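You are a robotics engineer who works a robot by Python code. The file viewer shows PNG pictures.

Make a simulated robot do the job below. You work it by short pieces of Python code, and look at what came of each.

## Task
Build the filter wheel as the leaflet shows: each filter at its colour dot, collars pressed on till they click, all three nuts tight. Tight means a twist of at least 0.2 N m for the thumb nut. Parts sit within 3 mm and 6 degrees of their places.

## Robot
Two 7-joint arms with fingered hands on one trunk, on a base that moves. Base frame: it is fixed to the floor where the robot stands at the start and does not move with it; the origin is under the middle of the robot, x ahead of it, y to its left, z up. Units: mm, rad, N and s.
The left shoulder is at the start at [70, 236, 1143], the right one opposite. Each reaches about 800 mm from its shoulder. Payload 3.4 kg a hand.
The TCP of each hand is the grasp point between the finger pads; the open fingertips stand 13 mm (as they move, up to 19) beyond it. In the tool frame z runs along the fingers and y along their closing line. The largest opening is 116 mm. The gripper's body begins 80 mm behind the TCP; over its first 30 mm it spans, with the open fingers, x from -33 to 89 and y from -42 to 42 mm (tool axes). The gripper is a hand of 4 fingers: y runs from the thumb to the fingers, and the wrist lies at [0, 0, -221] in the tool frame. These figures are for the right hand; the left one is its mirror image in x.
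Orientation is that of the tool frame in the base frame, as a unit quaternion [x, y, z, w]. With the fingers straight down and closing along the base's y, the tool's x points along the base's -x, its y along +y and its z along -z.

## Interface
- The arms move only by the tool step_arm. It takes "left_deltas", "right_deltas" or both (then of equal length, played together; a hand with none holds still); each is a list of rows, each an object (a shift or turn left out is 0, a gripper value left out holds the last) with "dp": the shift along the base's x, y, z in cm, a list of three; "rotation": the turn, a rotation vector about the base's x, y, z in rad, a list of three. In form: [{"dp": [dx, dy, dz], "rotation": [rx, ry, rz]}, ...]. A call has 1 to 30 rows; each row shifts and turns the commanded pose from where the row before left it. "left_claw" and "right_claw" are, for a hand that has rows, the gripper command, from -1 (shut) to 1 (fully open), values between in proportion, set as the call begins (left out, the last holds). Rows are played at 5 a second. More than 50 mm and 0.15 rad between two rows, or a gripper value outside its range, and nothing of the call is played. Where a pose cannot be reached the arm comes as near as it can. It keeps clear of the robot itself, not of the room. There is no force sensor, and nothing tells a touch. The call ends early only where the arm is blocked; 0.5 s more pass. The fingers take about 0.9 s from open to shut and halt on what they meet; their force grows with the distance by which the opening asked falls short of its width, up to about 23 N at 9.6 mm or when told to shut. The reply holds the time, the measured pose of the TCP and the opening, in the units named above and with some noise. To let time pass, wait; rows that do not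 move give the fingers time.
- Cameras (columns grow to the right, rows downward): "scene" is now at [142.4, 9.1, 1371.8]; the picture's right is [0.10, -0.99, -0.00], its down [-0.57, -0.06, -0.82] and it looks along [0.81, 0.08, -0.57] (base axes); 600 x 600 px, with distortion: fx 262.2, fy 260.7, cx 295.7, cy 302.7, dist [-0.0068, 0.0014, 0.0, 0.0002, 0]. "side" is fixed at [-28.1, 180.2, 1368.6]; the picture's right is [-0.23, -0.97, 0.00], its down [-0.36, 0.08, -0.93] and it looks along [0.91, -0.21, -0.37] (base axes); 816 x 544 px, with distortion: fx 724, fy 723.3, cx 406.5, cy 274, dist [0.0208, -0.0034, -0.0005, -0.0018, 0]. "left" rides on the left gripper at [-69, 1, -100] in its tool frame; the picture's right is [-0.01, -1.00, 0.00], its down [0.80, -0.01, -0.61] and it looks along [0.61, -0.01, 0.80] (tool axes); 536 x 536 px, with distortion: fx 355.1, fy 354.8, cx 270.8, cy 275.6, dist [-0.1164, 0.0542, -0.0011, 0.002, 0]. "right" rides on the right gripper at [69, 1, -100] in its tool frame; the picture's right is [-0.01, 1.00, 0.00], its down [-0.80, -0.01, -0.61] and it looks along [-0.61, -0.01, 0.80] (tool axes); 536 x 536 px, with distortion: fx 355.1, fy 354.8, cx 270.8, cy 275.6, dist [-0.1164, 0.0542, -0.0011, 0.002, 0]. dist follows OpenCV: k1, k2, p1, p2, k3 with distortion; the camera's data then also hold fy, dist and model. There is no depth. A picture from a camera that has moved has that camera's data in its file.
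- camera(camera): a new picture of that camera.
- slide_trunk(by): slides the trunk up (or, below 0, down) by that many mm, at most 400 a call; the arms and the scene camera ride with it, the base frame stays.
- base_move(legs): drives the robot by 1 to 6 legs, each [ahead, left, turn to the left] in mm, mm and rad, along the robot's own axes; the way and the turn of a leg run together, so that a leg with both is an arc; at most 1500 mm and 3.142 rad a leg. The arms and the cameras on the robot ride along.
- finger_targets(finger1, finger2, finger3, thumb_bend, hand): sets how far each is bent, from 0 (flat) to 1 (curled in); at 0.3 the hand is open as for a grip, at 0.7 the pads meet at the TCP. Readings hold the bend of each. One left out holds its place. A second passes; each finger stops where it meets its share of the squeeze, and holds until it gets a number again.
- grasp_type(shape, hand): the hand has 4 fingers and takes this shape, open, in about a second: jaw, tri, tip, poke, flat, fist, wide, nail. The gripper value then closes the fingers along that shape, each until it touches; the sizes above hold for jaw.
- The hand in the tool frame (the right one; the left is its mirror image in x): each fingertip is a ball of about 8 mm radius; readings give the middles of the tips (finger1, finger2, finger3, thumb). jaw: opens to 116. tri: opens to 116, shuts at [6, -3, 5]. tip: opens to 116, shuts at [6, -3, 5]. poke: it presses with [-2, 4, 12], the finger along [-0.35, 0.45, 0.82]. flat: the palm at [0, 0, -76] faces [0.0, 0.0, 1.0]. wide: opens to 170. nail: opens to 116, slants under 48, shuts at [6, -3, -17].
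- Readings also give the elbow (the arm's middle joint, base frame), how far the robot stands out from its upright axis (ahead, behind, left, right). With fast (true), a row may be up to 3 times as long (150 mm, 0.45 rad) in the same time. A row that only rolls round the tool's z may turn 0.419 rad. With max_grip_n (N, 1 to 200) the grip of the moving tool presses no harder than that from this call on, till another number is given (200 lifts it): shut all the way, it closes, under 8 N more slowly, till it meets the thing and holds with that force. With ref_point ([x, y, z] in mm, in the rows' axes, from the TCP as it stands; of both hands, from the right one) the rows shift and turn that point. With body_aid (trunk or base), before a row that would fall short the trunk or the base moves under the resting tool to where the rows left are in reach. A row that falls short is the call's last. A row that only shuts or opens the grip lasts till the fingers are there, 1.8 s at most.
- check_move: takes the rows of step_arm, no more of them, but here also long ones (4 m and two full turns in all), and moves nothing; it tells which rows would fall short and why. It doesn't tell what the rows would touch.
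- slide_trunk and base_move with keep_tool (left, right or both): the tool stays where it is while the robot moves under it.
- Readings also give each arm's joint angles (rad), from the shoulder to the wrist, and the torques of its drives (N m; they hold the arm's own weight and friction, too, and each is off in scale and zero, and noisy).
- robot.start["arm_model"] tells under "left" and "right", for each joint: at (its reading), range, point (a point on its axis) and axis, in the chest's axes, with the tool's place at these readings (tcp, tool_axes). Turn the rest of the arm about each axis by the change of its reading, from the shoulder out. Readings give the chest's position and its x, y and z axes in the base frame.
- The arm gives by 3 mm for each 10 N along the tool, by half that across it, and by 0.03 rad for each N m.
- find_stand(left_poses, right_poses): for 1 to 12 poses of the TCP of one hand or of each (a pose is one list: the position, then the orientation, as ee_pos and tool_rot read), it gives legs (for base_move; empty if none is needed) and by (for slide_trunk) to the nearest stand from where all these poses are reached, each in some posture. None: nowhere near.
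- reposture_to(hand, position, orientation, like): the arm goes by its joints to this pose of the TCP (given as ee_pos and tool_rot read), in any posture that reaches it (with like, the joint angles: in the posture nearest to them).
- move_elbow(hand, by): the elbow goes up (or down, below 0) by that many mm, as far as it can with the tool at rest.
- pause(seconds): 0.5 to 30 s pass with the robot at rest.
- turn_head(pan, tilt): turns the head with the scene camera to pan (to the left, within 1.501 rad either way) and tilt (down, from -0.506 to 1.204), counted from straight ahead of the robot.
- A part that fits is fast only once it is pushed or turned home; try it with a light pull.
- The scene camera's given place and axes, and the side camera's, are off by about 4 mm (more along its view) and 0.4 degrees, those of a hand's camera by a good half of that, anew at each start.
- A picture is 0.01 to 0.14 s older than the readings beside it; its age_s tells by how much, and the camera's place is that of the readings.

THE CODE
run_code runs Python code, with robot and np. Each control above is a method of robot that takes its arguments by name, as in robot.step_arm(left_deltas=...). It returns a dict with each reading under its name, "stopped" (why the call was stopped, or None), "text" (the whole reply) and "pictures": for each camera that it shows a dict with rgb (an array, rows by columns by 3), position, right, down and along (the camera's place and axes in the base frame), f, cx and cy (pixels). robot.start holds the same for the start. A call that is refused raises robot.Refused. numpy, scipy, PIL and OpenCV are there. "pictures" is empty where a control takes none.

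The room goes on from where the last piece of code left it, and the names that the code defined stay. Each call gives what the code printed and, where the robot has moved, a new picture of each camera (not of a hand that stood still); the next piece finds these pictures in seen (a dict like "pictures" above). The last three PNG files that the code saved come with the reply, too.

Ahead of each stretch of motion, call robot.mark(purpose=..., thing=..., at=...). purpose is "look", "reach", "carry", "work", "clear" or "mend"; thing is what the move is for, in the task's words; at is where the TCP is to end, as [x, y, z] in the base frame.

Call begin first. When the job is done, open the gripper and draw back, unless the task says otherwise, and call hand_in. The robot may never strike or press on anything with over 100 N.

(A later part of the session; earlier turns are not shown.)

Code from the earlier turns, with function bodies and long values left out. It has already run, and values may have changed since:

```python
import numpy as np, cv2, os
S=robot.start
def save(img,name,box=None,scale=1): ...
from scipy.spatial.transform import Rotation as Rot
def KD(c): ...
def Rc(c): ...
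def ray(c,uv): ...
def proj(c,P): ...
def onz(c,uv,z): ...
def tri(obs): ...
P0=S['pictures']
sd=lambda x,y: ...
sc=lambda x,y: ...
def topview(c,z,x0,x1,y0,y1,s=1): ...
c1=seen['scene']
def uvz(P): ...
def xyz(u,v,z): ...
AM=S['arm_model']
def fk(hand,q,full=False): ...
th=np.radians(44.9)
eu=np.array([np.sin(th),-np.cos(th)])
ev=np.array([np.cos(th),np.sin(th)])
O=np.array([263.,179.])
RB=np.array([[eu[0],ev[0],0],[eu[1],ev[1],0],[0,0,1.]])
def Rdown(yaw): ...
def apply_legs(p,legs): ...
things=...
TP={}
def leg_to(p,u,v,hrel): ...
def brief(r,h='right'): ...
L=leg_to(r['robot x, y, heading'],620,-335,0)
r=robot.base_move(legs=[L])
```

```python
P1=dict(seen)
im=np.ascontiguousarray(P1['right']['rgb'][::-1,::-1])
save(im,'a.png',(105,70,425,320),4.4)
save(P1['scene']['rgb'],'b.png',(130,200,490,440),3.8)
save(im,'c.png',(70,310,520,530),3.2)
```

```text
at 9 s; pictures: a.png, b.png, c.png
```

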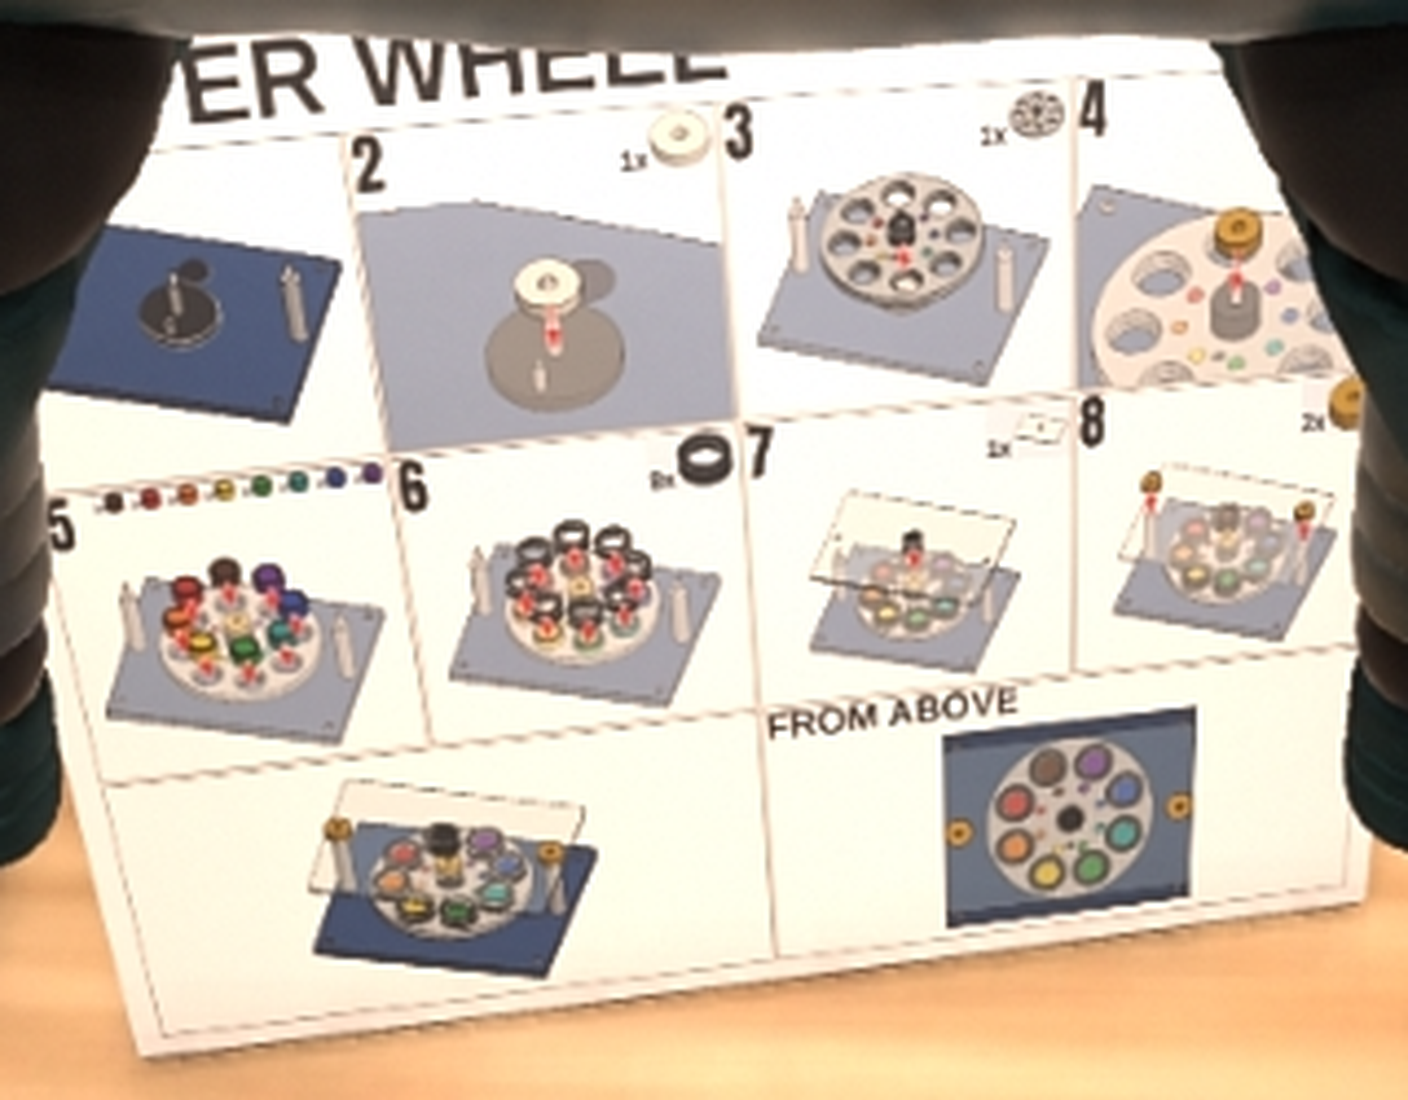

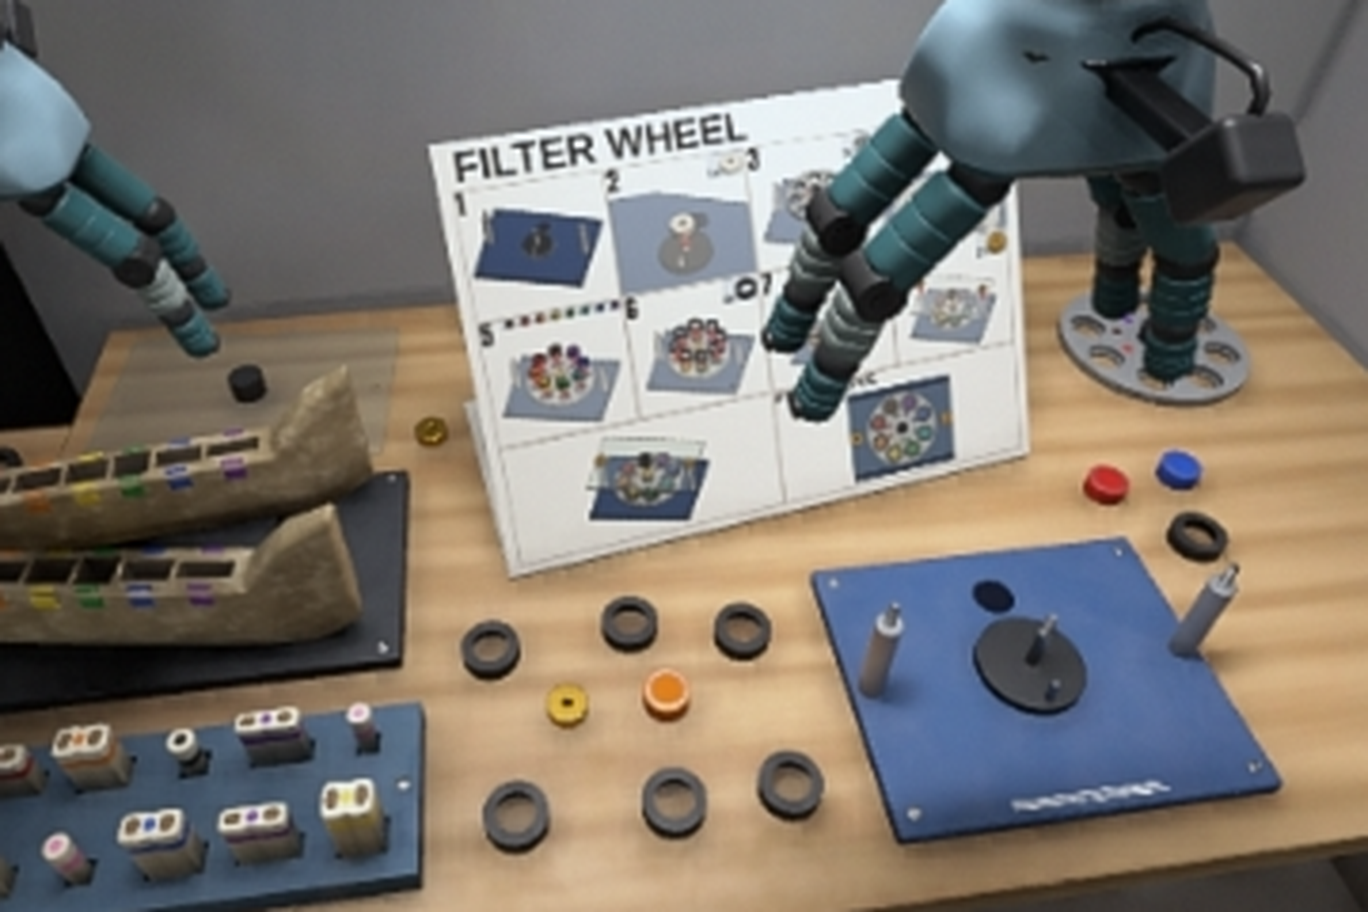

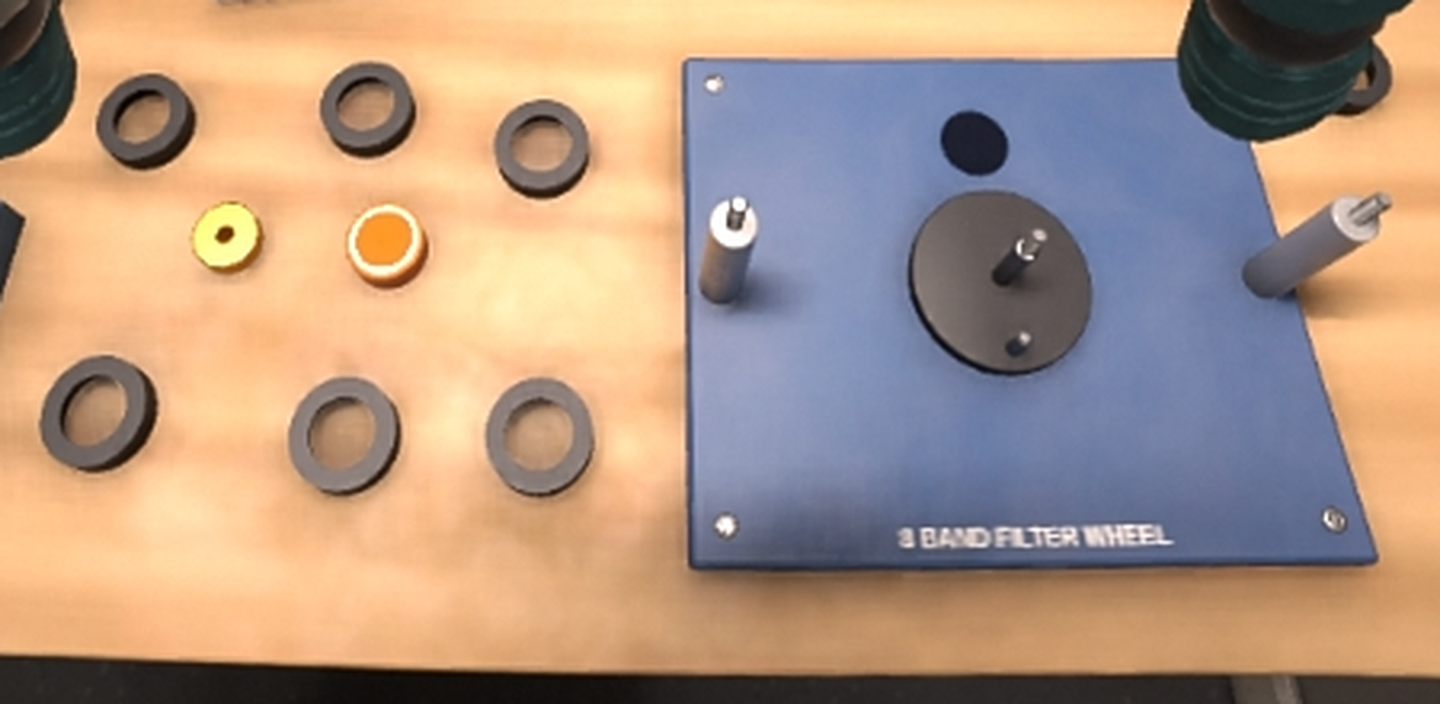

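```python
def zz(x0,y0,s): return lambda x,y:(x0+(x+.5)/s-.5,y0+(y+.5)/s-.5)
s1=zz(130,200,3.8)
def flip(f): return lambda x,y:tuple(535-np.array(f(x,y)))
ra=flip(zz(105,70,4.4)); rc_=flip(zz(70,310,3.2))
sd=zz(330,110,3.5); sc=zz(250,180,5)
A,B,C,D=P0['side'],P0['scene'],P1['scene'],P1['right']
obs={'leaf tl':[(A,sd(60,252)),(B,sc(306,215)),(C,s1(429,145))],
'leaf tr':[(A,sd(427,71)),(B,sc(633,95))],
'leaf bl':[(A,sd(400,890)),(B,sc(468,642)),(C,s1(510,577)),(D,ra(140,1057))],
'leaf br':[(A,sd(667,555)),(B,sc(740,437)),(C,s1(1028,455)),(D,ra(1362,903))],
'postL':[(A,sd(884,578)),(B,sc(848,492)),(C,s1(895,607)),(D,rc_(738,205))],
'postR':[(A,sd(1030,447)),(B,sc(1000,406)),(C,s1(1234,568)),(D,rc_(1383,201))],
'axle':[(A,sd(956,568)),(B,sc(915,484)),(C,s1(1051,619)),(D,rc_(1038,237))],
'pin':[(A,sd(1003,638)),(C,s1(1056,683)),(D,rc_(1023,338))],
'plate bl':[(A,sd(672,718)),(B,sc(692,556)),(C,s1(812,573)),(D,rc_(684,59))],
'plate fl':[(A,sd(1062,815)),(C,s1(897,838)),(D,rc_(690,567))],
'plate fr':[(C,s1(1281,786)),(D,rc_(1379,560))],
'orange':[(A,sd(730,848)),(B,sc(689,657)),(C,s1(667,692)),(D,rc_(386,241))],
'brass':[(A,sd(668,912)),(B,sc(629,694)),(C,s1(567,703)),(D,rc_(225,235))],
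'red':[(A,sd(769,535)),(B,sc(810,431)),(C,s1(1107,480))],
'blue':[(A,sd(800,500)),(B,sc(843,408)),(C,s1(1181,465))],
'knob':[(A,(227,373)),(C,s1(245,376))],
'ramus1':[(A,(433,312)),(C,s1(328,506))],'ramus2':[(A,(355,290)),(C,s1(343,368))],
}
G={}
for k,o in obs.items():
    p,e=tri(o);G[k]=p;print(k,uvz(p),np.abs(e).max())
print('brass3',uvz(onz(C,s1(431,428),850)), 'yellow px',proj(C,TP['yellow']))
for uv in [(300,600),(300,548),(222,600),(365,600),(240,563),(340,550)]: print('base',uvz(onz(C,uv,250)))
print(uvz(C['position']))
for n,uv in [('back',s1(400,311)),('back',s1(1220,243)),('front',(597,405)),('front',(100,482))]: print(n,uvz(onz(C,uv,838)))
```

```text
leaf tl [ 582.96  388.57 1113.54] 2.8
leaf tr [ 886.6   383.74 1140.09] 0.9
leaf bl [610.23 243.3  853.52] 3.2
leaf br [1025.85  305.38  852.12] 3.5
postL [832.7  121.24 944.31] 2.9
postR [1043.48  118.3   945.54] 4.4
axle [937.21 119.21 914.4 ] 3.7
pin [935.34  89.5  888.53] 2.4
plate bl [821.15 213.92 855.67] 3.3
plate fl [818.31  24.   860.4 ] 3.3
plate fr [1065.31   25.25  840.52] 3.5
orange [703.58 134.95 860.5 ] 3.8
brass [640.07 135.68 860.45] 3.5
red [1058.46  259.83  864.27] 2.6
blue [1122.72  266.34  864.01] 2.6
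knob [400.62 458.01 878.27] 1.4
ramus1 [511.09 201.93 990.05] 0.3
ramus2 [511.75 321.68 992.24] 0.8
brass3 [549.83 400.49 850.  ] yellow px [[254.95 283.34]]
base [ 638.   -235.38  250.  ]
base [ 655.39 -122.57  250.  ]
base [ 408.11 -203.04  250.  ]
base [ 829.5  -262.56  250.  ]
base [ 460.26 -130.79  250.  ]
base [ 784.44 -145.76  250.  ]
[ 631.5  -192.22 1429.3 ]
back [518.09 576.39 838.  ]
back [1356.58  572.66  838.  ]
front [1367.46  -13.48  838.  ]
front [279.42 -12.9  838.  ]
at 9 s; pictures: none, as the robot has not moved
```

```python
def fs(h,poses):
    f=robot.find_stand(**{h+'_poses':poses})
    if f.get('legs') is None: return None
    p=apply_legs(r['robot x, y, heading'],f['legs']); return uvz([p[0],p[1],0])[:2].round(),round(np.degrees(p[2]-th)),f['by']
def pose(u,v,z,R): return [*map(float,xyz(u,v,z)),*map(float,R.as_quat())]
for v in (300,400,450,480,510,540,570,620):
    print(v,[fs(h,[pose(400,v,900,Rdown(th))]) for h in('left','right')])
for tilt in (15,30,45):
    Rt=Rot.from_rotvec(np.array([*eu,0])*np.radians(tilt))*Rdown(th)
    print('tilt',tilt,[fs(h,[pose(770,520,850,Rt)]) for h in('left','right')])
g=lambda im,gam=0.55:(255*(im/255.)**gam).astype('u1')
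save(g(P1['scene']['rgb']),'a.png',(0,380,600,600),2.4)
save(g(P0['scene']['rgb']),'b.png',(150,300,520,600),3.2)
save(g(P1['left']['rgb']),'c.png',(200,250,450,470),4)
```

```text
300 [(array([ 617., -328.]), -30, 0.0), (array([ 542., -328.]), 60, 0.0)]
400 [(array([ 542., -328.]), -60, -100.0), (array([ 392., -329.]), 60, -100.0)]
450 [(array([ 542., -328.]), -60, -100.0), (array([-285.,  192.]), 0, -100.0)]
480 [None, (array([-285.,  192.]), 0, -100.0)]
510 [None, None]
540 [None, None]
570 [None, None]
620 [None, None]
tilt 15 [None, None]
tilt 30 [(array([ 767., -327.]), -60, -100.0), (array([ 692., -328.]), 60, -100.0)]
tilt 45 [(array([ 767., -327.]), -60, -200.0), (array([ 617., -328.]), 60, -200.0)]
at 9 s; pictures: scene, side, a.png, b.png, c.png
```

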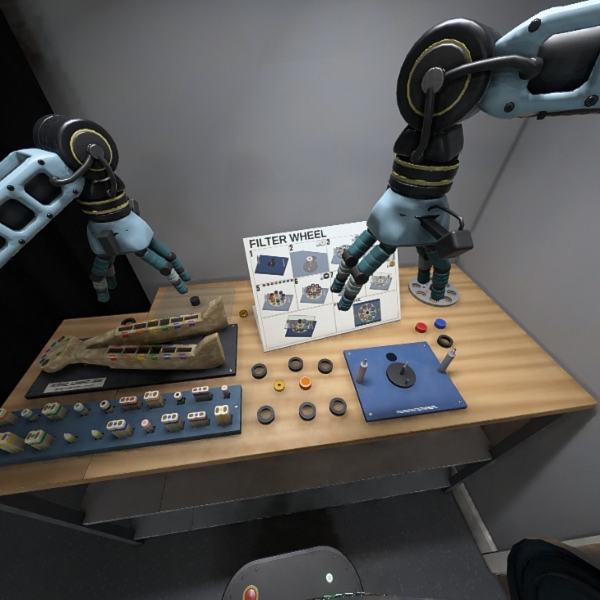

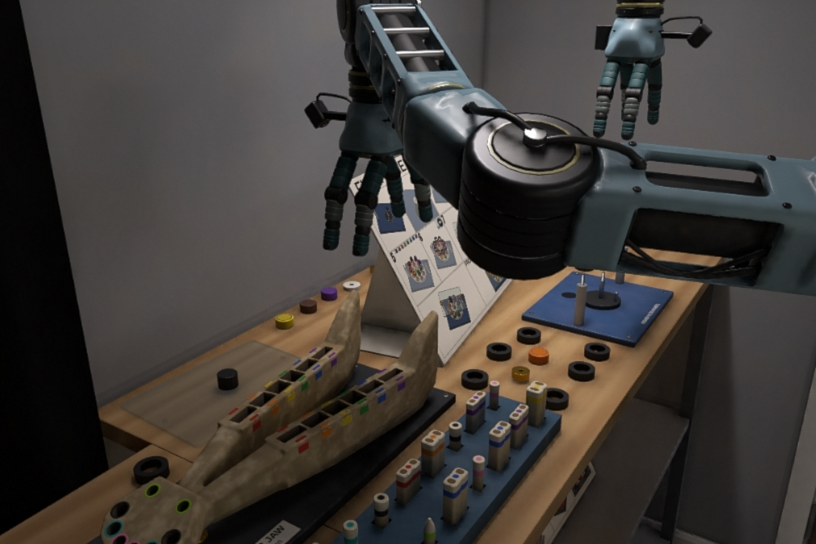

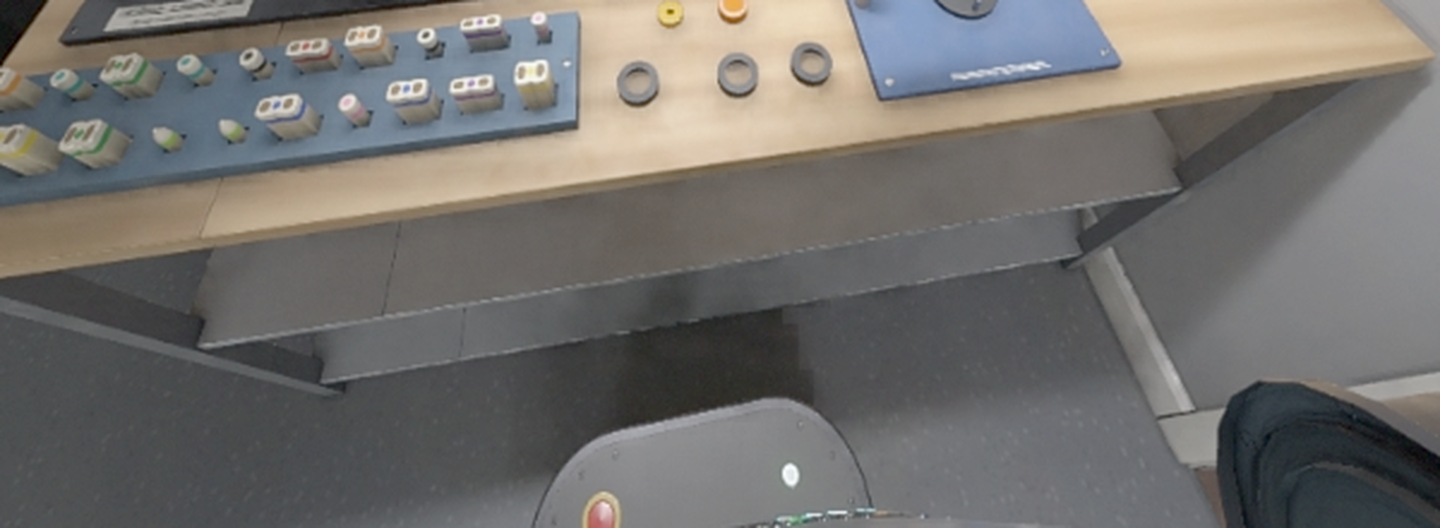

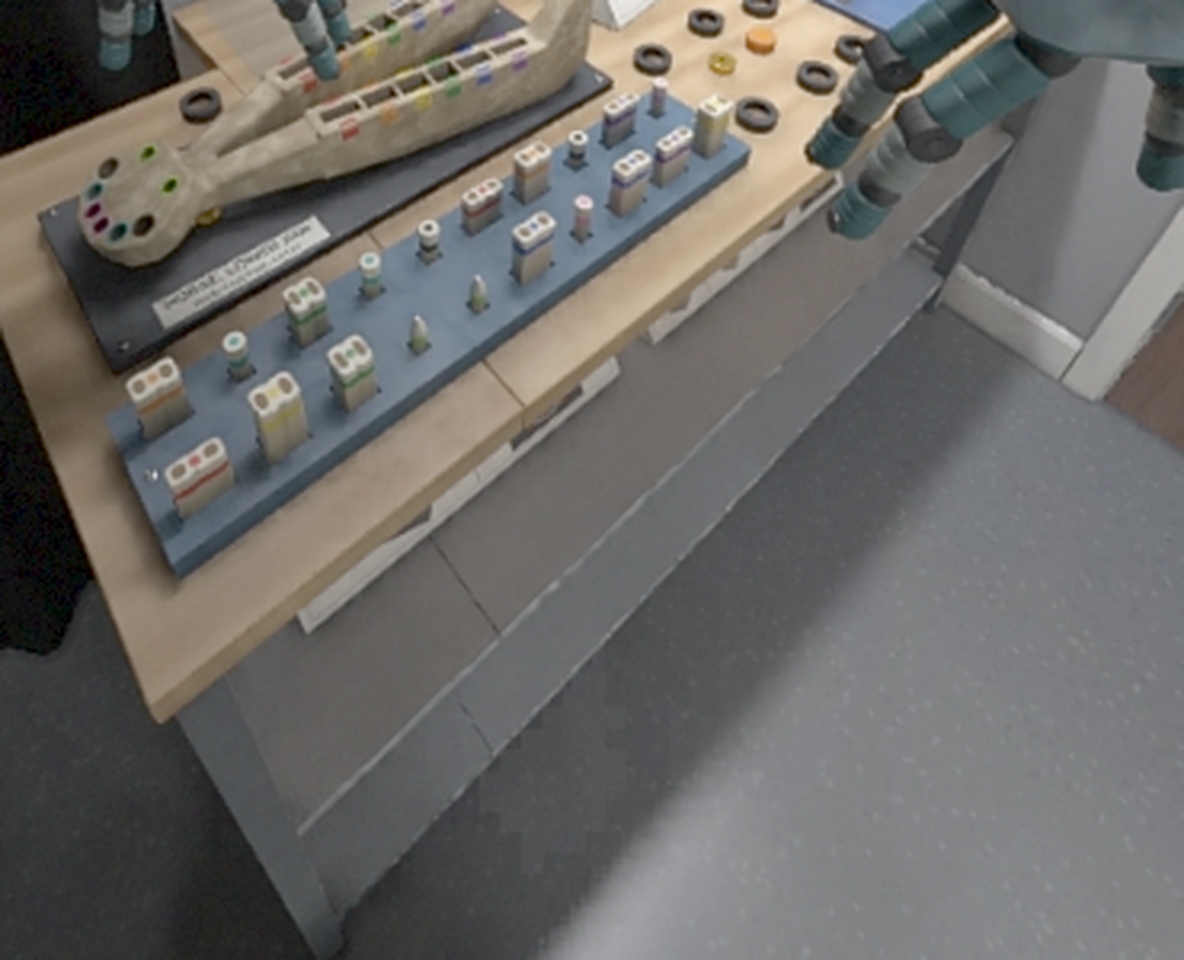

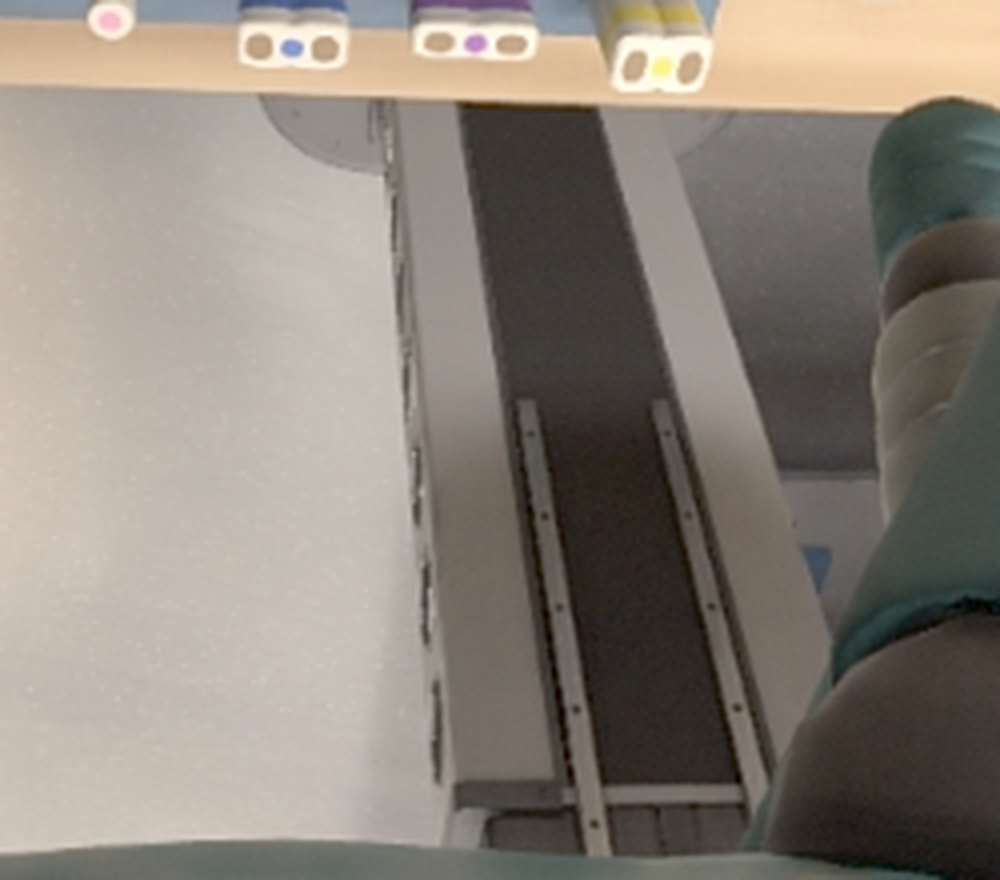

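```python
a1=zz(0,380,2.4); b0=zz(150,300,3.2); cl=zz(200,250,4)
o={'top seam':[(C,a1(203,237)),(B,b0(528,408))],'shelf1 seam':[(C,a1(384,316)),(B,b0(499,636))],'shelf2 seam':[(C,a1(460,358)),(B,b0(494,752))],
'shelf1 left':[(C,a1(199,347)),(B,b0(299,832))],'shelf2 right':[(C,a1(1062,263)),(B,b0(941,286))],'shelf1 right':[(C,a1(1180,189)),(B,b0(1010,140))],'leg foot':[(C,a1(340,395)),(B,b0(335,960))]}
for k,v in o.items():
    p,e=tri(v);print(k,uvz(p),np.abs(e).max())
E=P1['left']
for z in (150,200,250,300):
    print(z,[uvz(onz(C,a1(*p),z))[:2].round() for p in [(533,525),(560,470),(620,432),(770,398),(830,425),(872,505)]],[uvz(onz(E,cl(*p),z))[:2].round() for p in [(260,95),(300,148),(385,175),(685,160),(735,113)]])
for p in [(395,100),(455,780),(672,130),(830,650),(383,120),(435,790)]:
    d=ray(E,cl(*p)); dd=RB.T@d; o_=uvz(E['position'])
    print(p,[ (o_+dd*(uu-o_[0])/dd[0]).round() for uu in ((530,545,560) if p[0]<500 else (675,690,705))])
```

```text
top seam [252.02  -2.61 846.8 ] 1.6
shelf1 seam [248.61   7.67 440.19] 1.6
shelf2 seam [248.42   4.19  91.23] 1.5
shelf1 left [ 35.76   6.41 444.42] 1.6
shelf2 right [1268.31  -15.49  122.93] 1.7
shelf1 right [1340.46    4.29  419.35] 1.8
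leg foot [ 14.64   0.36 -35.99] 1.4
150 [array([ 388., -200.]), array([ 423., -153.]), array([ 508., -126.]), array([ 731., -121.]), array([ 812., -162.]), array([ 847., -247.])] [array([ 411., -530.]), array([ 451., -594.]), array([ 536., -627.]), array([ 834., -603.]), array([ 872., -543.])]
200 [array([ 398., -200.]), array([ 431., -155.]), array([ 513., -129.]), array([ 727., -123.]), array([ 805., -163.]), array([ 839., -245.])] [array([ 411., -492.]), array([ 449., -553.]), array([ 531., -585.]), array([ 815., -561.]), array([ 851., -504.])]
250 [array([ 407., -200.]), array([ 439., -156.]), array([ 518., -131.]), array([ 724., -126.]), array([ 798., -164.]), array([ 830., -243.])] [array([ 412., -454.]), array([ 448., -512.]), array([ 525., -542.]), array([ 796., -520.]), array([ 830., -466.])]
300 [array([ 417., -200.]), array([ 447., -158.]), array([ 522., -134.]), array([ 720., -129.]), array([ 791., -165.]), array([ 822., -240.])] [array([ 412., -416.]), array([ 446., -472.]), array([ 520., -500.]), array([ 776., -479.]), array([ 809., -427.])]
(395, 100) [array([ 530., -465.,  239.]), array([ 545., -566.,  107.]), array([ 560., -667.,  -26.])]
(455, 780) [array([ 530., -494.,  839.]), array([ 545., -599.,  787.]), array([ 560., -703.,  735.])]
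(672, 130) [array([ 675., -266.,  529.]), array([ 690., -298.,  488.]), array([ 705., -330.,  447.])]
(830, 650) [array([ 675., -282.,  886.]), array([ 690., -315.,  866.]), array([ 705., -348.,  846.])]
(383, 120) [array([ 530., -557.,  151.]), array([ 545., -670.,    7.]), array([ 560., -783., -138.])]
(435, 790) [array([ 530., -587.,  800.]), array([ 545., -704.,  742.]), array([ 560., -821.,  685.])]
at 9 s; pictures: none, as the robot has not moved
```

```python
def vline(obs):  # vertical line from several (cam,uv)
    A_=[];b=[]
    for c,uv in obs:
        d=ray(c,uv)[:2];d/=np.linalg.norm(d);n=np.array([-d[1],d[0]]);A_.append(n);b.append(n@c['position'][:2])
    p=np.linalg.lstsq(np.array(A_),np.array(b),rcond=None)[0];return uvz([*p,0])
print('room corner',vline([(A,(484,100)),(A,(481,200)),(B,(415,130)),(B,(394,225)),(C,(520,145)),(C,(478,222))]))
for n,c,uv in [('back',C,s1(400,311)),('back',C,s1(110,333)),('back',C,s1(1220,243)),('back',A,(100,408)),('back',A,(300,306)),('foot rear-left',C,s1(465,403)),('foot rl',A,sd(105,840)),('foot',A,sd(110,750)),('foot',A,sd(280,780)),('foot',A,sd(250,865)),('foot',B,sc(285,575)),('foot',B,sc(285,540)),('foot',B,sc(335,510)),('foot',B,sc(410,530)),('foot',E,(476,78))]:
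    print(n,uvz(onz(c,uv,848)))
for n,c,uv,z in [('yellow',A,(285,318),862),('brown',A,(308,304),862),('purple',A,(329,291),862),('washer',A,(351.5,285),854),('brass2',A,(374,267),860),('red',A,sd(769,535),862),('orange',A,sd(730,848),862)]: print(n,uvz(onz(c,uv,z)))
save(g(P1['side']['rgb'],.7),'a.png',(280,0,740,300),3.1)
save(g(P0['side']['rgb'],.7),'b.png',(260,230,460,380),6.5)
```

```text
room corner [1389.53  574.72    0.  ]
back [520.01 563.39 848.  ]
back [258.19 567.93 848.  ]
back [1344.32  559.72  848.  ]
back [284.35 577.8  848.  ]
back [679.82 566.28 848.  ]
foot rear-left [577.83 428.72 848.  ]
foot rl [600.64 382.24 848.  ]
foot [676.82 433.41 848.  ]
foot [692.09 348.05 848.  ]
foot [614.74 315.55 848.  ]
foot [569.38 391.16 848.  ]
foot [601.37 428.   848.  ]
foot [661.58 437.33 848.  ]
foot [685.63 378.6  848.  ]
foot [620.42 243.24 848.  ]
yellow [605.58 535.37 862.  ]
brown [669.74 539.29 862.  ]
purple [734.31 543.79 862.  ]
washer [793.93 537.7  854.  ]
brass2 [880.04 545.84 860.  ]
red [1079.45  262.51  862.  ]
orange [713.73 135.92 862.  ]
at 9 s; pictures: a.png, b.png
```

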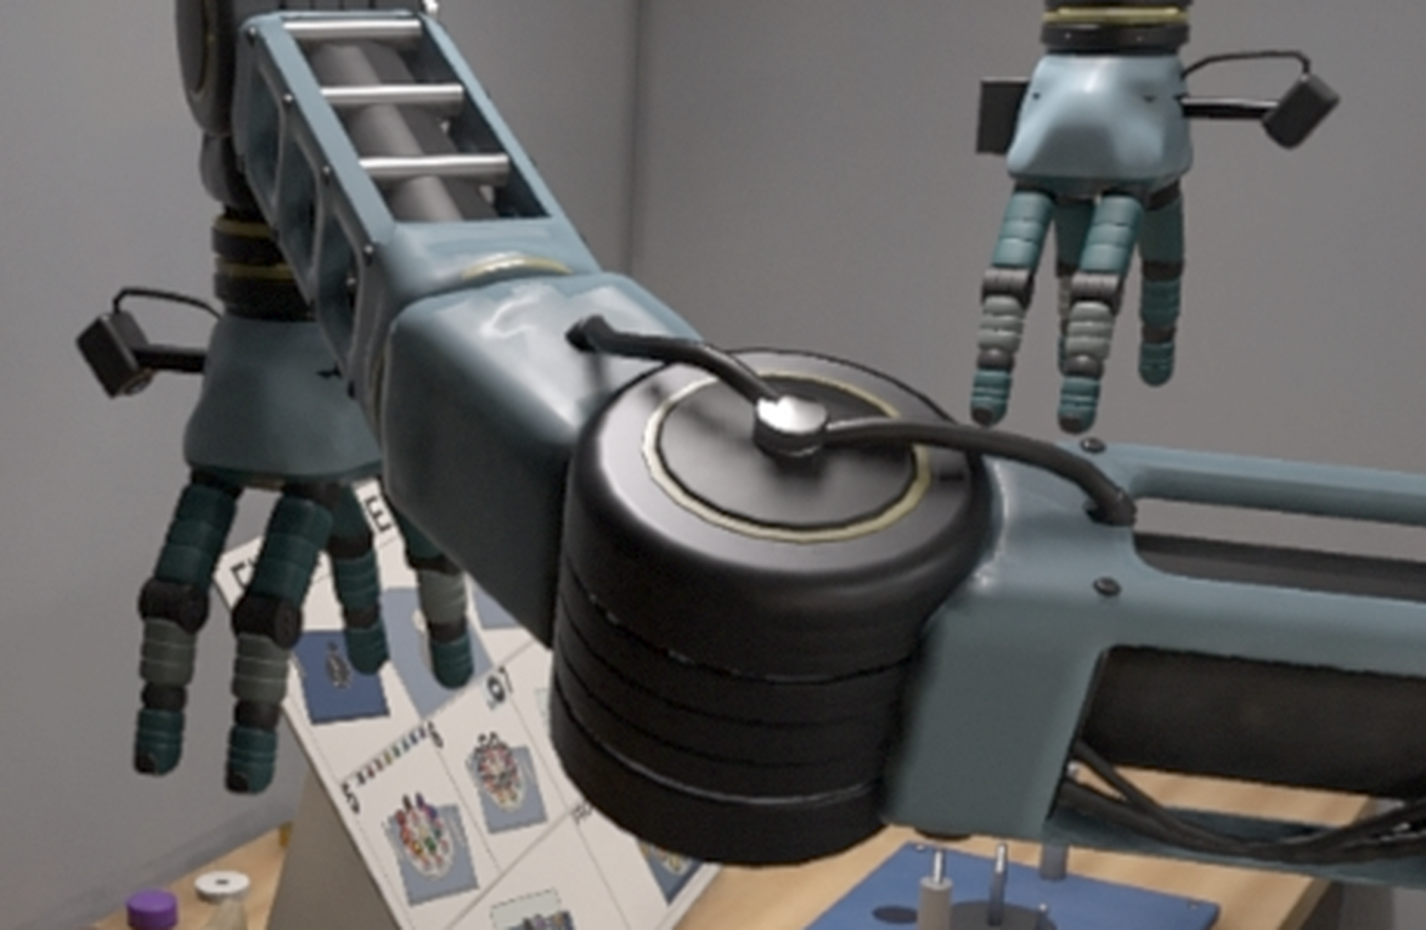

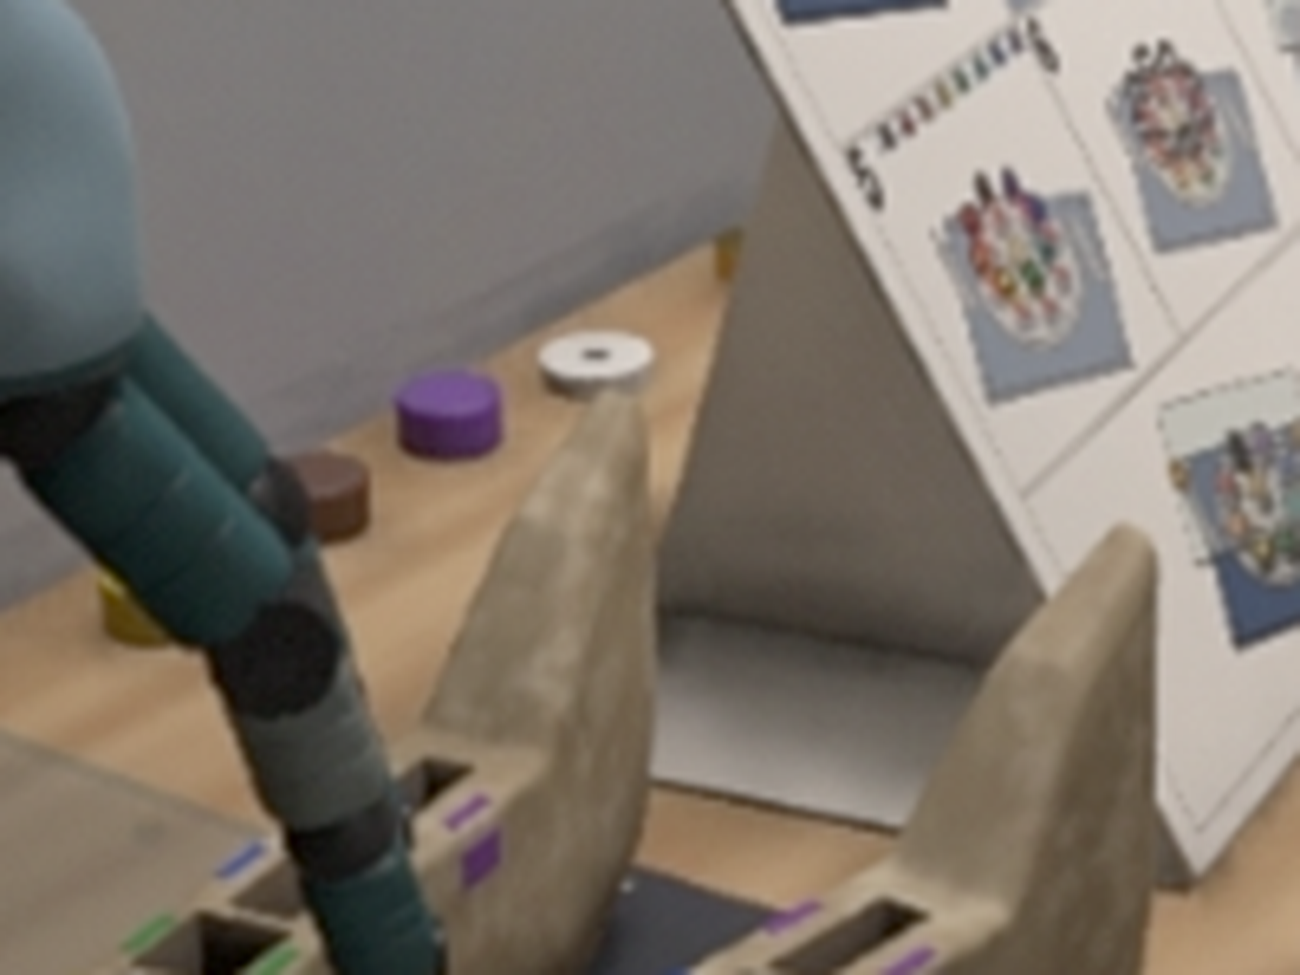

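```python
from scipy.optimize import minimize
ZT=848.; WALL=573.; RW=1345.
LB=np.array([610,243,851.]); LR=np.array([1026,305,851.]); LT=np.array([585,388,1114.])
e1=(LR-LB);Lw=np.linalg.norm(e1);e1/=Lw; e2=LT-LB;e2-=e1*(e2@e1);Lh=np.linalg.norm(e2);e2/=Lh
eb=np.array([-e1[1],e1[0],0])
def sample_obs():
    pts=[]
    for a in np.linspace(0,Lw,43):
        for b in np.linspace(0,Lh,31): pts.append(LB+a*e1+b*e2)
        for b in np.linspace(0,182,10): pts.append(LB+a*e1+b*eb+[0,0,2])
    for a in (85,Lw-85):
        p0=LB+a*e1;p1=p0+182*eb;p2=p0+0.8*Lh*e2
        for s in np.linspace(0,1,25):
            for t in np.linspace(0,1,10): pts.append((p1*(1-t)+p0*t)*(1-s)+p2*s)
    for (v,v2) in ((202,250),(322,300)):   # jaw rami and bodies
        for s in np.linspace(0,1,8):
            for z in np.linspace(860,992-55*s,10):
                for dv in(-10,10): pts.append([520-70*s,v+dv,z])
        for u in np.linspace(60,450,30):
            for dv in(-16,16): pts.append([u,v2+(v-v2)*(u-60)/390+dv,930])
    for u in np.linspace(20,545,40):
        for v in (45,100): pts.append([u,v,915])
    for u in (832,1043):
        for z in np.linspace(860,947,8): pts.append([u,120,z])
    return np.array(pts,float)
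from scipy.spatial import cKDTree
OBS=cKDTree(sample_obs())
def chestT(bu,bv,hrel,cz):
    h=np.pi/2+hrel  # heading in bench frame
    R=Rot.from_euler('z',h).as_matrix(); return R,np.array([bu,bv,cz])+R@np.array([3.,0,0])
def hand_spheres(op=45,sx=-1):
    s=[]
    for z in np.linspace(-200,-140,3): s.append([0,0,z,34])
    for z in (-120,-100):
        for y in(-14,14): s.append([0,y,z,36])
    s+= [[sx*80,0,-108,24],[sx*55,0,-108,14],[-sx*38,0,-112,20]]
    for sg in(-1,1):
        s+=[[sx*12,sg*36,-65,13],[sx*10,sg*(30+op*.3),-42,13],[sx*8,sg*(18+op*.45),-18,11]]
    return np.array(s,float)
def spheres(hand,q,Rw,tw,op=45):
    tcp,T,p,a=fk(hand,q,True)
    tcp=Rw@tcp+tw;T=Rw@T;p=p@Rw.T+tw
    L=[[*(p[1]+(p[3]-p[1])*s),50] for s in np.linspace(0,.8,5)]+[[*p[3],62]]
    L+=[[*(p[3]+(p[5]-p[3])*s),50 if s<.4 else 40] for s in np.linspace(.15,.9,8)]+[[*p[5],48]]
    H=hand_spheres(op,-1 if hand=='left' else 1);H[:,:3]=H[:,:3]@T.T+tcp
    return np.vstack([L,H]),tcp,T,p
def clear(Sp):
    d=OBS.query(Sp[:,:3])[0]-Sp[:,3]
    return np.concatenate([d,WALL-Sp[:,1]-Sp[:,3],Sp[:,2]-Sp[:,3]-ZT,RW-Sp[:,0]-Sp[:,3]])
QL=np.array(AM['left']['range'])
def solve_reach(target,bv=-240,hrel=-80,margin=12,n=10,bu0=480,fixbu=None,fixcz=None,seed=0):
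    rng=np.random.default_rng(seed);best=[]
    def unpack(x):
        Rw,tw=chestT(fixbu or x[7]*300,bv,np.radians(hrel),fixcz or x[8]*300);return spheres('left',x[:7],Rw,tw)
    def obj(x): return unpack(x)[2][2,2]
    def eq(x):
        Sp,tcp,T,p=unpack(x);return np.r_[(tcp+T@np.array([-6,-3,5.])-target)/100,T[2,1]]
    def iq(x):
        Sp,tcp,T,p=unpack(x);return np.r_[(clear(Sp)-margin)/100,-T[2,0]]
    for i in range(n):
        x0=np.r_[rng.uniform(QL[:,0]*.6,QL[:,1]*.6),bu0/300,1100/300];x0[1]=1.5;x0[3]=.8
        s=minimize(obj,x0,constraints=[{'type':'eq','fun':eq},{'type':'ineq','fun':iq}],bounds=[(a+.12,b-.12) for a,b in QL]+[(0,1100/300),(1000/300,1400/300)],method='SLSQP',options={'maxiter':120})
        if np.abs(eq(s.x)).max()<.01 and iq(s.x).min()>-.01: best.append((s.fun,s.x))
    best.sort(key=lambda t:t[0])
    for f,x in best[:2]:
        Sp,tcp,T,p=unpack(x);print(' tilt',np.degrees(np.arccos(-f)).round(1),'z',T[:,2],'q',x[:7],'bu,cz',x[7:]*300,'elb',p[3].round(),'wr',p[5].round())
    return best
import time;t=time.time()
for n,tg in [('washer',(780,530,857)),('brass2',(865,538,857))]:
    print(n);solve_reach(np.array(tg,float),n=6);print(time.time()-t)
```

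```text
washer
15.198590517044067
brass2
28.626670598983765
at 9 s; pictures: none, as the robot has not moved
```

```python
def Rtool(az,tilt,roll=0.):
    """bench frame; fingers tilted from straight down toward azimuth az (deg from +u); roll 0: left camera (-x) on the az side"""
    a=np.radians(az);d=np.array([np.cos(a),np.sin(a),0]);z=np.array([0,0,-1.]);x=-d;y=np.cross(z,x)
    M=np.stack([x,y,z],1)
    M=Rot.from_rotvec(y*0+np.cross(z,d)*np.radians(tilt)).as_matrix()@M
    return M@Rot.from_euler('z',np.radians(roll)).as_matrix()
def hand_clear(tcp,T,op=45):
    H=hand_spheres(op);H[:,:3]=H[:,:3]@T.T+tcp
    H=np.vstack([H,[*(tcp-221*T[:,2]),48]])
    return clear(H).min()
def arm_best(W,sv=3.,us=np.arange(250,1150,40),zs=(1080,1150,1220,1300)):
    best=(-1e9,)
    ph=np.radians(np.arange(0,360,15))
    for su in us:
        for sz in zs:
            Sh=np.array([su,sv,sz]);d=W-Sh;L=np.linalg.norm(d)
            if L>572 or L<250: continue
            a=(275**2-305**2+L*L)/(2*L);rho=np.sqrt(275**2-a*a);d/=L
            b1=np.cross(d,[0,0,1]);b1/=np.linalg.norm(b1);b2=np.cross(b1,d)
            E_=Sh+a*d+rho*(np.cos(ph)[:,None]*b2+np.sin(ph)[:,None]*b1)
            ss=np.linspace(0,.9,10);rad=np.array([62,55,50,50,45,40,40,40,40,40.])
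            Pn=E_[:,None]+(W-E_)[:,None]*ss[None,:,None]
            Pu=E_[:,None]+(Sh-E_)[:,None]*np.array([.3,.6,1])[None,:,None]
            cl_=np.minimum((OBS.query(Pn)[0]-rad).min(1),(OBS.query(Pu)[0]-50).min(1))
            i=cl_.argmax()
            if cl_[i]>best[0]: best=(round(cl_[i]),su,sz,round(L),E_[i].round())
    return best
for n,tg in [('washer',(780,530,857)),('brass2',(865,538,857))]:
    print(n)
    for az in (10,20,30,45,60,90,135,160):
        for tilt in (10,20,30,40,50,60):
            T=Rtool(az,tilt);tcp=np.array(tg)-T@np.array([-6,-3,5.])
            hc=hand_clear(tcp,T)
            if hc>-12:
                ab=arm_best(tcp-221*T[:,2])
                if ab[0]>-10: print(az,tilt,round(hc),ab)
```

```text
washer
10 40 -11 (25, np.int64(450), 1080, 538, array([ 439.,  278., 1082.]))
10 50 -10 (36, np.int64(410), 1080, 542, array([ 438.,  275., 1113.]))
10 60 -9 (35, np.int64(450), 1150, 546, array([ 452.,  277., 1128.]))
20 20 -9 (-6, np.int64(690), 1300, 553, array([ 673.,  275., 1267.]))
20 30 -7 (0, np.int64(450), 1080, 537, array([ 452.,  278., 1066.]))
20 40 -4 (19, np.int64(410), 1080, 533, array([ 419.,  278., 1084.]))
20 50 -2 (34, np.int64(410), 1080, 518, array([ 405.,  277., 1106.]))
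20 60 0 (33, np.int64(410), 1150, 530, array([ 429.,  277., 1141.]))
30 10 -10 (-2, np.int64(690), 1300, 555, array([ 695.,  276., 1269.]))
30 30 0 (-2, np.int64(410), 1080, 541, array([ 447.,  272., 1039.]))
30 40 3 (12, np.int64(410), 1080, 516, array([ 405.,  277., 1055.]))
30 50 4 (19, np.int64(330), 1080, 537, array([ 395.,  270., 1095.]))
30 60 6 (20, np.int64(410), 1150, 508, array([ 427.,  277., 1156.]))
45 40 -6 (-8, np.int64(410), 1080, 501, array([ 408.,  277., 1055.]))
brass2
20 60 -8 (-4, np.int64(410), 1080, 553, array([ 474.,  270., 1069.]))
160 40 -7 (9, np.int64(1130), 1080, 500, array([1210.,  258., 1017.]))
160 50 -5 (29, np.int64(1130), 1080, 489, array([1232.,  246., 1002.]))
160 60 -3 (46, np.int64(1130), 1080, 485, array([1246.,  234.,  987.]))
at 9 s; pictures: none, as the robot has not moved
```

```python
from scipy.spatial.transform import Slerp
from scipy.ndimage import gaussian_filter1d
LAST=r
def cur(h='left',rr=None):
    rr=rr or LAST
    return uvz(rr[h+'_ee_pos']),RB.T@Rot.from_quat(rr[h+'_tool_rot']).as_matrix()
CMD={h:cur(h) for h in('left','right')}
def resync(h='left'): CMD[h]=cur(h)
def plan(wps,h='left',vmax=40,wmax=.13,blend=15,start=None,ease=2,vend=None):
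    p0,R0=start or CMD[h]
    Ps=[np.array(p0,float)];Rs=[R0]
    for w in wps:
        p,R_=w if isinstance(w,tuple) and len(w)==2 else (w,None)
        Ps.append(np.array(p,float));Rs.append(Rs[-1] if R_ is None else R_)
    seg=[max(np.linalg.norm(Ps[i+1]-Ps[i])/vmax,Rot.from_matrix(Rs[i+1]@Rs[i].T).magnitude()/wmax,1e-3) for i in range(len(Ps)-1)]
    s=np.r_[0,np.cumsum(seg)];T=s[-1]
    n=max(1,int(np.ceil(T+(ease if T>1.01 else 0)*min(1,T/3))))
    w=np.minimum(np.minimum(np.arange(n)+.75,n-np.arange(n)-.25)/max(ease,.01),1.)
    while w.max()/w.sum()*T>1.0001:
        n+=1;w=np.minimum(np.minimum(np.arange(n)+.75,n-np.arange(n)-.25)/max(ease,.01),1.)
    t=np.r_[0,np.cumsum(w)]/w.sum()*T;t[-1]=T
    Ps=np.array(Ps);sl=Slerp(s,Rot.from_matrix(np.array(Rs)))
    out=[]
    for tt in t:
        b=min(blend/vmax,tt,T-tt);ts=np.linspace(tt-b,tt+b,9)
        out.append((np.array([np.interp(ts,s,Ps[:,k]).mean() for k in range(3)]),sl([min(tt,T)]).as_matrix()[0]))
    return out
def rows_of(path):
    rows=[]
    for (p0,R0),(p1,R1) in zip(path[:-1],path[1:]):
        rows.append({'dp':(RB@(p1-p0)/10).tolist(),'rotation':(RB@Rot.from_matrix(R1@R0.T).as_rotvec()).tolist()})
    return rows
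def chk(wps,h='left',**k):
    rows=rows_of(plan(wps,h,**k))
    if len(rows)>30: print('rows',len(rows),'(checking coarse)');rows=rows_of(plan(wps,h,**{**k,'vmax':100,'wmax':.3}))
    c=robot.check_move(**{h+'_deltas':rows});print(len(rows),c['text']);return c
def play(path,h='left',claw=None,grip=None,hold=0,quiet=False):
    global LAST
    rows=rows_of(path)+[{'dp':[0,0,0]}]*hold
    nchunk=int(np.ceil(len(rows)/30));sz=int(np.ceil(len(rows)/nchunk))
    for i in range(0,len(rows),sz):
        kw={h+'_deltas':rows[i:i+sz]}
        if claw is not None and i==0: kw[h+'_claw']=float(claw)
        if grip is not None and i==0: kw['max_grip_n']=grip
        LAST=robot.step_arm(**kw)
        if LAST['stopped']:
            print('STOPPED',LAST['stopped']);resync(h);brief(LAST,h);return LAST
    CMD[h]=path[-1]
    if not quiet: st(h)
    return LAST
def st(h='left'):
    p,R_=cur(h);e=p-CMD[h][0];er=Rot.from_matrix(R_@CMD[h][1].T).as_rotvec()
    print(f"t={LAST['clock']} tcp",p.round(1),'err',e.round(1),(er*1000).round(),'open',LAST[h+'_opening'],'q',np.round(LAST[h+'_joint angles'],2),'elb',uvz(LAST[h+'_elbow']).round(),'cz',LAST['chest position'][2])
def go(wps,h='left',claw=None,grip=None,hold=0,quiet=False,**k): return play(plan(wps,h,**k),h,claw,grip,hold,quiet)
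def mark(purpose,thing,at): robot.mark(purpose=purpose,thing=thing,at=xyz(*at).tolist())
c=chk([((430,340,1160),Rtool(20,60))]);print(c.keys())
```

```text
15 every row is in reach
left fingertips at the last pose, as now bent (base frame): [[846.0, 168.0, 1176.0], [829.0, 175.0, 1143.0], [773.0, 56.0, 1143.0], [790.0, 48.0, 1176.0]]
dict_keys(['stopped', 'text', 'every row is in reach', 'left fingertips at the last pose, as now bent (base frame)', 'pictures'])
at 9 s; pictures: scene, side
```

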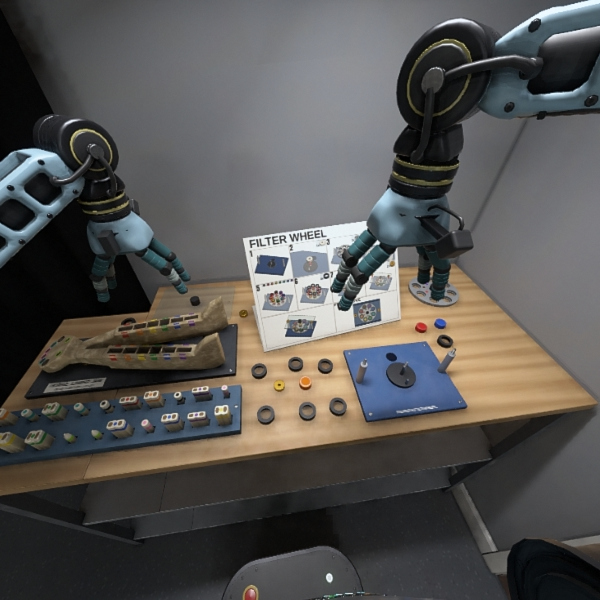

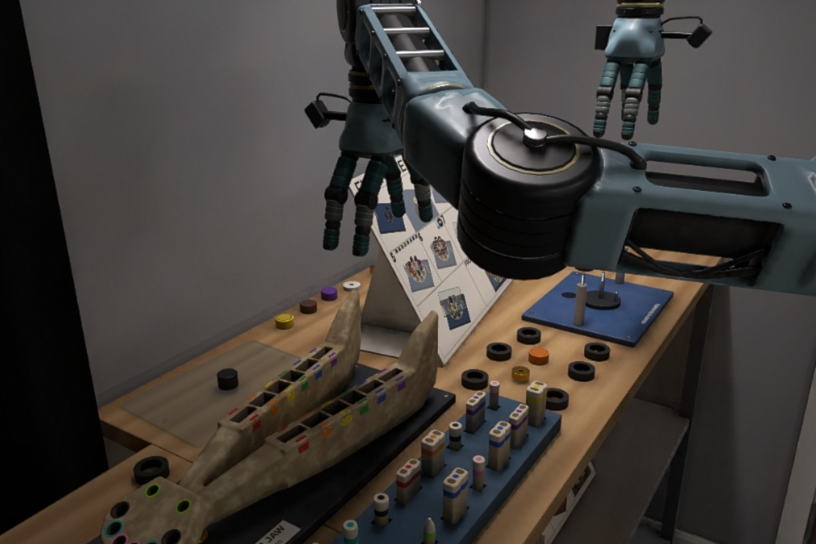

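```python
mark('reach','washer',(440,350,1150))
LAST=robot.grasp_type(shape='tip',hand='left');print(LAST['left_fingertips'],LAST['left_bend'],LAST['left_opening'])
go([((440,350,1150),Rtool(20,55))],claw=-0.2);print(LAST['left_fingertips'],LAST['left_bend'],LAST['left_opening'])
```

```text
[[-18.9, 65.5, 5.0], [18.9, 65.9, 5.2], [19.5, -66.4, 4.9], [-19.5, -66.5, 4.7]] [0.3, 0.3, 0.3, 0.3] 116.1
t=13.3 tcp [ 439.4  348.9 1150.3] err [-0.6 -1.1  0.3] [-4. -1. -0.] open 47.1 q [ 1.46  0.49 -0.91  0.7  -1.26  1.41 -2.65] elb [ 271.  -13. 1206.] cz 1213.6
[[-18.8, 32.8, 5.1], [18.4, 32.4, 4.4], [19.7, -31.8, 5.2], [-18.9, -31.4, 5.2]] [0.54, 0.54, 0.54, 0.54] 47.1
at 13 s; pictures: scene, left, side
```

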